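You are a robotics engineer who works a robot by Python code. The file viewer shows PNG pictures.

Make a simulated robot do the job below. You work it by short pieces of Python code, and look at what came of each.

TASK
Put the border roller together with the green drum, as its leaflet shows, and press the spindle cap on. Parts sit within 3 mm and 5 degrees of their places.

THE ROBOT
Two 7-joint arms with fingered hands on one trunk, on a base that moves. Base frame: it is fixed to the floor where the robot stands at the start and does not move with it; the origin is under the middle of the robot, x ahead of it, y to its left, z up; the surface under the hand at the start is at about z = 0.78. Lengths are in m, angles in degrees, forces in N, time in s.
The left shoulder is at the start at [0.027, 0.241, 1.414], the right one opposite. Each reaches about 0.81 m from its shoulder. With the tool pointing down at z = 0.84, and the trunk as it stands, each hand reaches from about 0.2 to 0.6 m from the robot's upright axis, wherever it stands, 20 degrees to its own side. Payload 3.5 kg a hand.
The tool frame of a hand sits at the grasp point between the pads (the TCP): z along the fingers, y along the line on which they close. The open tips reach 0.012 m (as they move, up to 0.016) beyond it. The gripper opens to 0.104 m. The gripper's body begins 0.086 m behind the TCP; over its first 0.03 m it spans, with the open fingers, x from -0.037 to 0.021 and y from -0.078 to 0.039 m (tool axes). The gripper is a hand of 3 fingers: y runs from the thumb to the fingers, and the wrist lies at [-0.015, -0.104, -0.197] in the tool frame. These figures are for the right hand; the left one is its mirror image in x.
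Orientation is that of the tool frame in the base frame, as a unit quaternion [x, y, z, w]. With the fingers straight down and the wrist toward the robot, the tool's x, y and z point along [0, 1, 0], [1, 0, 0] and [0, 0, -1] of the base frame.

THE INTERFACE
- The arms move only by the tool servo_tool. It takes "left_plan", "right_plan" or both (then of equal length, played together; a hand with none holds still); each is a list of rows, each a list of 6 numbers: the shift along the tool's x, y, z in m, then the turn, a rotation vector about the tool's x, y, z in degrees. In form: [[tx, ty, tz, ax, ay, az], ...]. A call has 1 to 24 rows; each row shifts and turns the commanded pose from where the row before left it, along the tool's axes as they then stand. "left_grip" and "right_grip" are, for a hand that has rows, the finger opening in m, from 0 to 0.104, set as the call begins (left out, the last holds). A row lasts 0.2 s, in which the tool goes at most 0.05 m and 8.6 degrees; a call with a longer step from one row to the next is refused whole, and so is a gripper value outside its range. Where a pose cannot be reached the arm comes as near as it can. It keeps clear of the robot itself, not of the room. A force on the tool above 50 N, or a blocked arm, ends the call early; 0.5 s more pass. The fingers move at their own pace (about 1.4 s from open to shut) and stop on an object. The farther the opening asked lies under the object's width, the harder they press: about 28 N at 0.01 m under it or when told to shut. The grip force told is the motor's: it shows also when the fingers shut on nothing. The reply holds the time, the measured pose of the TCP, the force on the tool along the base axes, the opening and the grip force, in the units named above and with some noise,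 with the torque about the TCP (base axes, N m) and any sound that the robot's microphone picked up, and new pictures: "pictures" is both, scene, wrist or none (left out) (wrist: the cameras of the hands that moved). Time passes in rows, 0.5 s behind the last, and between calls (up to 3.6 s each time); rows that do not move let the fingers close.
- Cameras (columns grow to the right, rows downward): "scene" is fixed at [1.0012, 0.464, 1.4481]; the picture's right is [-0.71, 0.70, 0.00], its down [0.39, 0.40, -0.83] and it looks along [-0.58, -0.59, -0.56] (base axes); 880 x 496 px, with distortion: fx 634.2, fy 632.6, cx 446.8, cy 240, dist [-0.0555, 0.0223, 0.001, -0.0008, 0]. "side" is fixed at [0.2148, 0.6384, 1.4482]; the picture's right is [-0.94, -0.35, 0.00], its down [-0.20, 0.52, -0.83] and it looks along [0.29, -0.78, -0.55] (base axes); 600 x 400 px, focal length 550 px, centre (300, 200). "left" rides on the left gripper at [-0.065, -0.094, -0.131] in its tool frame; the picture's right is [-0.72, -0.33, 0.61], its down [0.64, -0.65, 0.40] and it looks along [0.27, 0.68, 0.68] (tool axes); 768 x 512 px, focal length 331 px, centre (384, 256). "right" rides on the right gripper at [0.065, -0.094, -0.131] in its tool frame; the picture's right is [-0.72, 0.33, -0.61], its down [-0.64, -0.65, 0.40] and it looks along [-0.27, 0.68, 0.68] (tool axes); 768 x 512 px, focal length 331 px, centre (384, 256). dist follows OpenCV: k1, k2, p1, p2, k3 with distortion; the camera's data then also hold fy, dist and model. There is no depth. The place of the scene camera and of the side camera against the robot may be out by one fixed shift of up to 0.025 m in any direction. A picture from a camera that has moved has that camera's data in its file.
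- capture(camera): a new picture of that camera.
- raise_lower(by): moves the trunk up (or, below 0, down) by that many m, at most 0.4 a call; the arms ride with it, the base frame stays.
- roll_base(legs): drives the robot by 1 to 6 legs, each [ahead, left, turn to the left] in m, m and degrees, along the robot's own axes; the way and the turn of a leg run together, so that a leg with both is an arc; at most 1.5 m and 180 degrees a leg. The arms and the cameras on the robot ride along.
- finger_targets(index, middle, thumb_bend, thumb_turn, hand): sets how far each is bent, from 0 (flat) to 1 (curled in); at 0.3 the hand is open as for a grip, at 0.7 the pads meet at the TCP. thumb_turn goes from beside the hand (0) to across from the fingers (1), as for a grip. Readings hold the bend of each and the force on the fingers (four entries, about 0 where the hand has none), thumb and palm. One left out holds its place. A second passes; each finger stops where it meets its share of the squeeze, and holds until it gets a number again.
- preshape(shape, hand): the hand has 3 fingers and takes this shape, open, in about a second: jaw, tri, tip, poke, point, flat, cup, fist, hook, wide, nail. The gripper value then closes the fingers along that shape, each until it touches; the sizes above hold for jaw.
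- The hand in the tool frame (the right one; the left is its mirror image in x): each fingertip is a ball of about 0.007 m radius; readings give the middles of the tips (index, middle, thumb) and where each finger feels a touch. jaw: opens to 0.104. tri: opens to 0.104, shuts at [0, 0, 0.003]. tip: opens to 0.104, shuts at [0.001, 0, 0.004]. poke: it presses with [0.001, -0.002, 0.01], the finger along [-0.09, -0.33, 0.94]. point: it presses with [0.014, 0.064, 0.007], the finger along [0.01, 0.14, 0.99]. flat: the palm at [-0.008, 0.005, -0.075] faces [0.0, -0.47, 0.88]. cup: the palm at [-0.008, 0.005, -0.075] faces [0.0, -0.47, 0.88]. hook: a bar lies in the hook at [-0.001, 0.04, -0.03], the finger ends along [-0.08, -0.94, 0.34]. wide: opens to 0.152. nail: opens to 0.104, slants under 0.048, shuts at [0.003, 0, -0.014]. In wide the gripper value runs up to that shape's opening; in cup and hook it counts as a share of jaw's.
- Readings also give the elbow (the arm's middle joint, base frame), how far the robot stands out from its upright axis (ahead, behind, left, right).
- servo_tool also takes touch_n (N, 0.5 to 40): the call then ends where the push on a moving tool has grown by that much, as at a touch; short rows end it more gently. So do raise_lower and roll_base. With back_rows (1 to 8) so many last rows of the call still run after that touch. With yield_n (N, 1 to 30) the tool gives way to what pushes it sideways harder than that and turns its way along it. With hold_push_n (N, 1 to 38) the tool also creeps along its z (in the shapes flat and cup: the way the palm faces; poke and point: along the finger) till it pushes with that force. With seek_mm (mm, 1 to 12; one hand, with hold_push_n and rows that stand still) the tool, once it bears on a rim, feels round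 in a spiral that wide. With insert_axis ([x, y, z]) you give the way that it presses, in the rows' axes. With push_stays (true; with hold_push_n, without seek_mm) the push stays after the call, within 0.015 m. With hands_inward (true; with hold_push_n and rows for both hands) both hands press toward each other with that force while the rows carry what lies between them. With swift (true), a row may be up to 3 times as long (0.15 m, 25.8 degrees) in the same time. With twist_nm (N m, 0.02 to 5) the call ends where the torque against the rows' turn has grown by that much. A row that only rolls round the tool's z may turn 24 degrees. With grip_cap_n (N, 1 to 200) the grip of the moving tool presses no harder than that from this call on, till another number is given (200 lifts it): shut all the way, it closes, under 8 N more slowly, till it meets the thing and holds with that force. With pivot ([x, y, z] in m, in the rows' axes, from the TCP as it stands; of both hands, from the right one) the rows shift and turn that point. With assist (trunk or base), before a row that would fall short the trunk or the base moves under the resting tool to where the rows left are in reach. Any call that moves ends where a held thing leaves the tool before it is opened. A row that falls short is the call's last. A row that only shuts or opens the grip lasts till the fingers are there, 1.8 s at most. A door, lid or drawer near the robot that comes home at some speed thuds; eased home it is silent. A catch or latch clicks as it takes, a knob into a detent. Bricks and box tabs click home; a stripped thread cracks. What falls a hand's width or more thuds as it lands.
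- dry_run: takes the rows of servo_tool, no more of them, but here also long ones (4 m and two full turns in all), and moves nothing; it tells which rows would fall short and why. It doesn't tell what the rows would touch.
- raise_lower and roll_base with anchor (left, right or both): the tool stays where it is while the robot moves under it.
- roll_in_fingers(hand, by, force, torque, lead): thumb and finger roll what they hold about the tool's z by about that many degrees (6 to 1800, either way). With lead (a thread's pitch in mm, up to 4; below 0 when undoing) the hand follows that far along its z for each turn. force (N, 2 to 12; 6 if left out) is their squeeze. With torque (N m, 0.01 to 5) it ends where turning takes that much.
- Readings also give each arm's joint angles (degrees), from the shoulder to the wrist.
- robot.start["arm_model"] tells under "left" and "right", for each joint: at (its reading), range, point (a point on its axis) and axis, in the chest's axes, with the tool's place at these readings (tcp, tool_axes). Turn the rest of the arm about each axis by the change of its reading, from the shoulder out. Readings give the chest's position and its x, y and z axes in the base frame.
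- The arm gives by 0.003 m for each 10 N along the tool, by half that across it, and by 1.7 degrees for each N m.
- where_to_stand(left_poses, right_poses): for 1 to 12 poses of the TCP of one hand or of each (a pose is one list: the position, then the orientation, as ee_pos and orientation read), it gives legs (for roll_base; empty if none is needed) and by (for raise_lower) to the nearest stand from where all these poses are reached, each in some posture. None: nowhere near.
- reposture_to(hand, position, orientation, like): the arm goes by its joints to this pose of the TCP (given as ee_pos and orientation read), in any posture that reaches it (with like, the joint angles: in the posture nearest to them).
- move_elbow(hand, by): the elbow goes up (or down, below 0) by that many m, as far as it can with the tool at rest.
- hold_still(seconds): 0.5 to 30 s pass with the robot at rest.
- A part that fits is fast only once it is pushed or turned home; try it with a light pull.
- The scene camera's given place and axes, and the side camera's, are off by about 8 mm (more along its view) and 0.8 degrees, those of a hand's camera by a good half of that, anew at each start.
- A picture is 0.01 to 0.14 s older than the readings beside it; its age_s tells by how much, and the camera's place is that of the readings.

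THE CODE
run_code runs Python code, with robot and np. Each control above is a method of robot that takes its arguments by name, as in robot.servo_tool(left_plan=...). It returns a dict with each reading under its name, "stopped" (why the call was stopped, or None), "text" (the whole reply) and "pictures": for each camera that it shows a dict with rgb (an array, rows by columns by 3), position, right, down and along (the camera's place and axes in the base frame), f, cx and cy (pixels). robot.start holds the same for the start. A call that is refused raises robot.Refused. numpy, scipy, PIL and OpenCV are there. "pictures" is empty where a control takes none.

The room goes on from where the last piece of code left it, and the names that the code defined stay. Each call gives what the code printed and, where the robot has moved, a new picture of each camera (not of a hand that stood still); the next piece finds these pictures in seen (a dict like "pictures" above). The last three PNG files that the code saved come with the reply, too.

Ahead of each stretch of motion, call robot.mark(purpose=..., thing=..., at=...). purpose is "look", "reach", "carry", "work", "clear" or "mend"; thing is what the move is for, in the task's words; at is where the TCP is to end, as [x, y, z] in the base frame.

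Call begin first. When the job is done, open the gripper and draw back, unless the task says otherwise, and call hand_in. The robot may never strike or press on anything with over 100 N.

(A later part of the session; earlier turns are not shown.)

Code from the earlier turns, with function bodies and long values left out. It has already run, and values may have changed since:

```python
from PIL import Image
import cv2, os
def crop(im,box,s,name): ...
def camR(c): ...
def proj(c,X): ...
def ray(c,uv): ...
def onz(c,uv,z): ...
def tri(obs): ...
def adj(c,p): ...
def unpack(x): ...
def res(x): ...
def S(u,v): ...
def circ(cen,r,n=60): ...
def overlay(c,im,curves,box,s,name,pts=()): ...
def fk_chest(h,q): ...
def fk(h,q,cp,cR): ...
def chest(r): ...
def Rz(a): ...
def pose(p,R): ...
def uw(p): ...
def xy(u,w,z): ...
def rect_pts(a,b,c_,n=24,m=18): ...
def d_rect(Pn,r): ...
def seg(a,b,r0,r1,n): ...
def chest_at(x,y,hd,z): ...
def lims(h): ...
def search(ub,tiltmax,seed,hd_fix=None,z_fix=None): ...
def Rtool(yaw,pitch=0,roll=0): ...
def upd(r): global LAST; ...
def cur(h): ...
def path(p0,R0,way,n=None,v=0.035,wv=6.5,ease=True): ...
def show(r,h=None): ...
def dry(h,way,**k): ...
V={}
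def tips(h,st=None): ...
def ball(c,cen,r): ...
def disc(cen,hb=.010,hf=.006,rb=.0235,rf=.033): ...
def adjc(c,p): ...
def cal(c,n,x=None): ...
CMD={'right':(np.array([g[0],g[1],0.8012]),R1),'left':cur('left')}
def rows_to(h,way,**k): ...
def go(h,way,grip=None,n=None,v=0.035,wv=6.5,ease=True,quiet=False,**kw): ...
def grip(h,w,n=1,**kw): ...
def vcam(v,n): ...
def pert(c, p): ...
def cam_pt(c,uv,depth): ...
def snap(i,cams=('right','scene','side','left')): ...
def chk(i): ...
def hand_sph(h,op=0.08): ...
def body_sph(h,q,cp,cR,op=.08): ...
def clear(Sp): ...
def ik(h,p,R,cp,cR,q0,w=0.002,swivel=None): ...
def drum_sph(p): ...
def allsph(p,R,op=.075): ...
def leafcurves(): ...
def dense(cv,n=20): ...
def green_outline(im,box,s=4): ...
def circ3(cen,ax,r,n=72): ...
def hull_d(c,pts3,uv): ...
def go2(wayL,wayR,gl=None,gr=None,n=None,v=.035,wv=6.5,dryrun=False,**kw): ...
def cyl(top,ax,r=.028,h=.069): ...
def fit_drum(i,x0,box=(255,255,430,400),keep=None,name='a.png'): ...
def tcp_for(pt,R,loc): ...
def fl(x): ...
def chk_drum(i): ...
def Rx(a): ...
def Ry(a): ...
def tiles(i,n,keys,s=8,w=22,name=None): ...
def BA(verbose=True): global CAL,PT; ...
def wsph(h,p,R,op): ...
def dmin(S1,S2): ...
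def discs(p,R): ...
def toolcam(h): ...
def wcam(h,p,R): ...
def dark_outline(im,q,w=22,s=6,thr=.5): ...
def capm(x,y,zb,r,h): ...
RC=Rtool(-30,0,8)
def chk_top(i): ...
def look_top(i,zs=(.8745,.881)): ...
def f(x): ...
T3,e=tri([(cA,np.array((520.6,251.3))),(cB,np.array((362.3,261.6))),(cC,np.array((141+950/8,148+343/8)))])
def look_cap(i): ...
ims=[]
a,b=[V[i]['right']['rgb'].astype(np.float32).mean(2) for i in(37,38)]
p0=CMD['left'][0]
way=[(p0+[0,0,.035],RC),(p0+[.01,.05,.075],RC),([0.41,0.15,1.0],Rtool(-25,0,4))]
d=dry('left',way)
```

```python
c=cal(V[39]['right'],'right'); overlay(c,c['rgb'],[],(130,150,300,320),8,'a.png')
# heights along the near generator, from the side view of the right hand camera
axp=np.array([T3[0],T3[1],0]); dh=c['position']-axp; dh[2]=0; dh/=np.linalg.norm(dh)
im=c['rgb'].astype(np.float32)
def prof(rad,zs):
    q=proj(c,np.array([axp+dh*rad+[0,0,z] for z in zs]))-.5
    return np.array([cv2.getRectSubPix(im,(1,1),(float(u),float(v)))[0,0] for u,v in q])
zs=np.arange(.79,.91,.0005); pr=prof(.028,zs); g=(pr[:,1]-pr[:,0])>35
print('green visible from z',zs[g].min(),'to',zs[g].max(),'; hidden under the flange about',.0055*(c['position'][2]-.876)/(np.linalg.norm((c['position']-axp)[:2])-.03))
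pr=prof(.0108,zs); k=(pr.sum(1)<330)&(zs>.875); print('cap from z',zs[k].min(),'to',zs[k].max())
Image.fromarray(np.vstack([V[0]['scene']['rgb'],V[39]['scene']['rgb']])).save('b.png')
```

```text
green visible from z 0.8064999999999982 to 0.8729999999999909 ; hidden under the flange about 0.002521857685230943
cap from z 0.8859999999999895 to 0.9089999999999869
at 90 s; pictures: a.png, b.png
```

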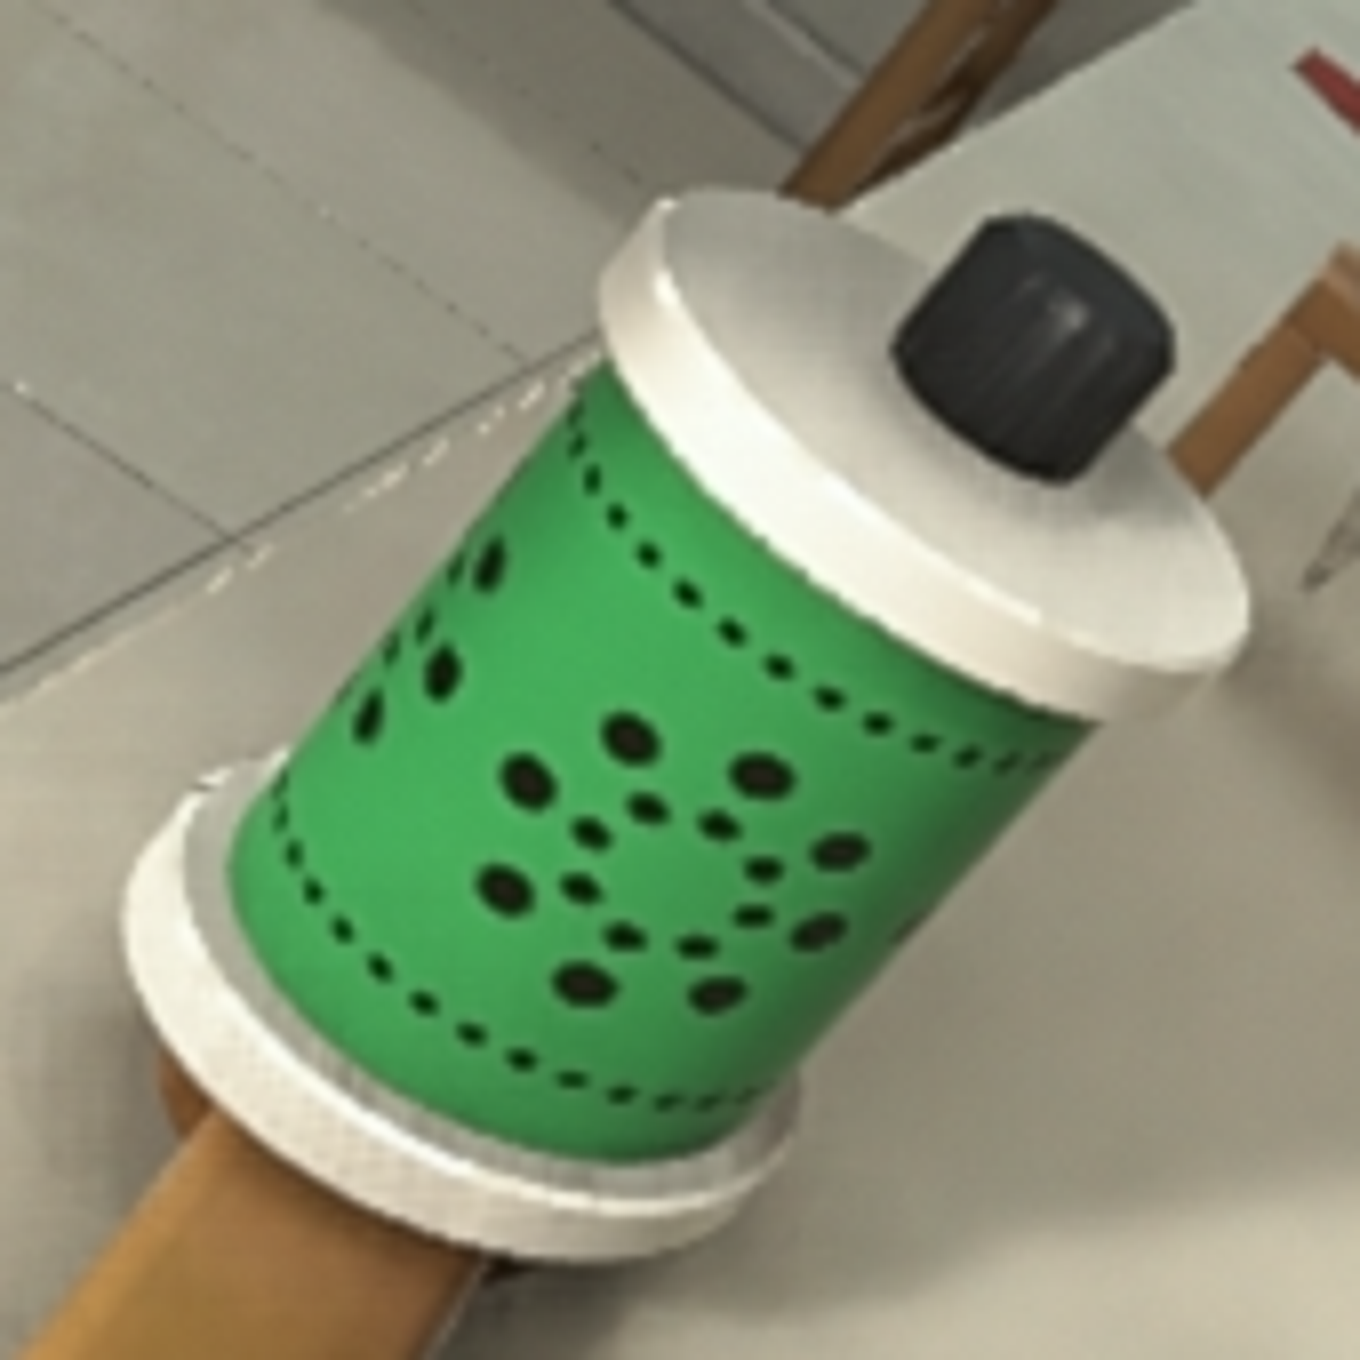

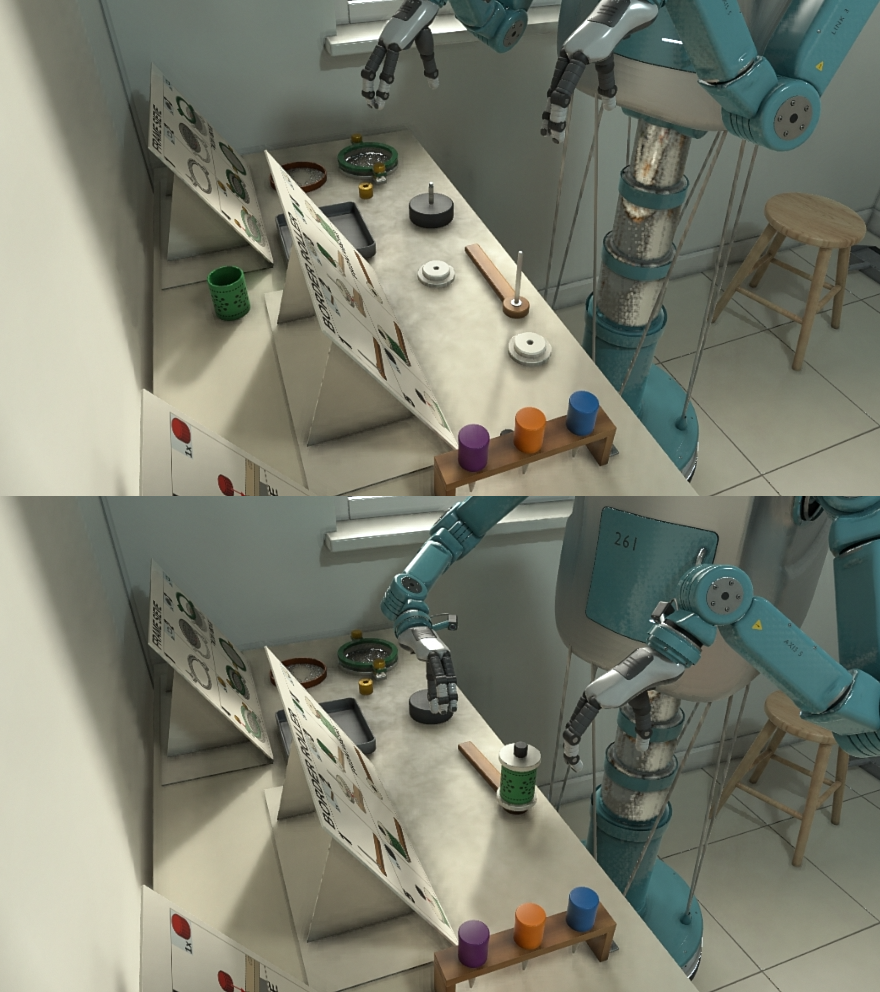

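Request:
hand_in()

```text
Handed in.
```

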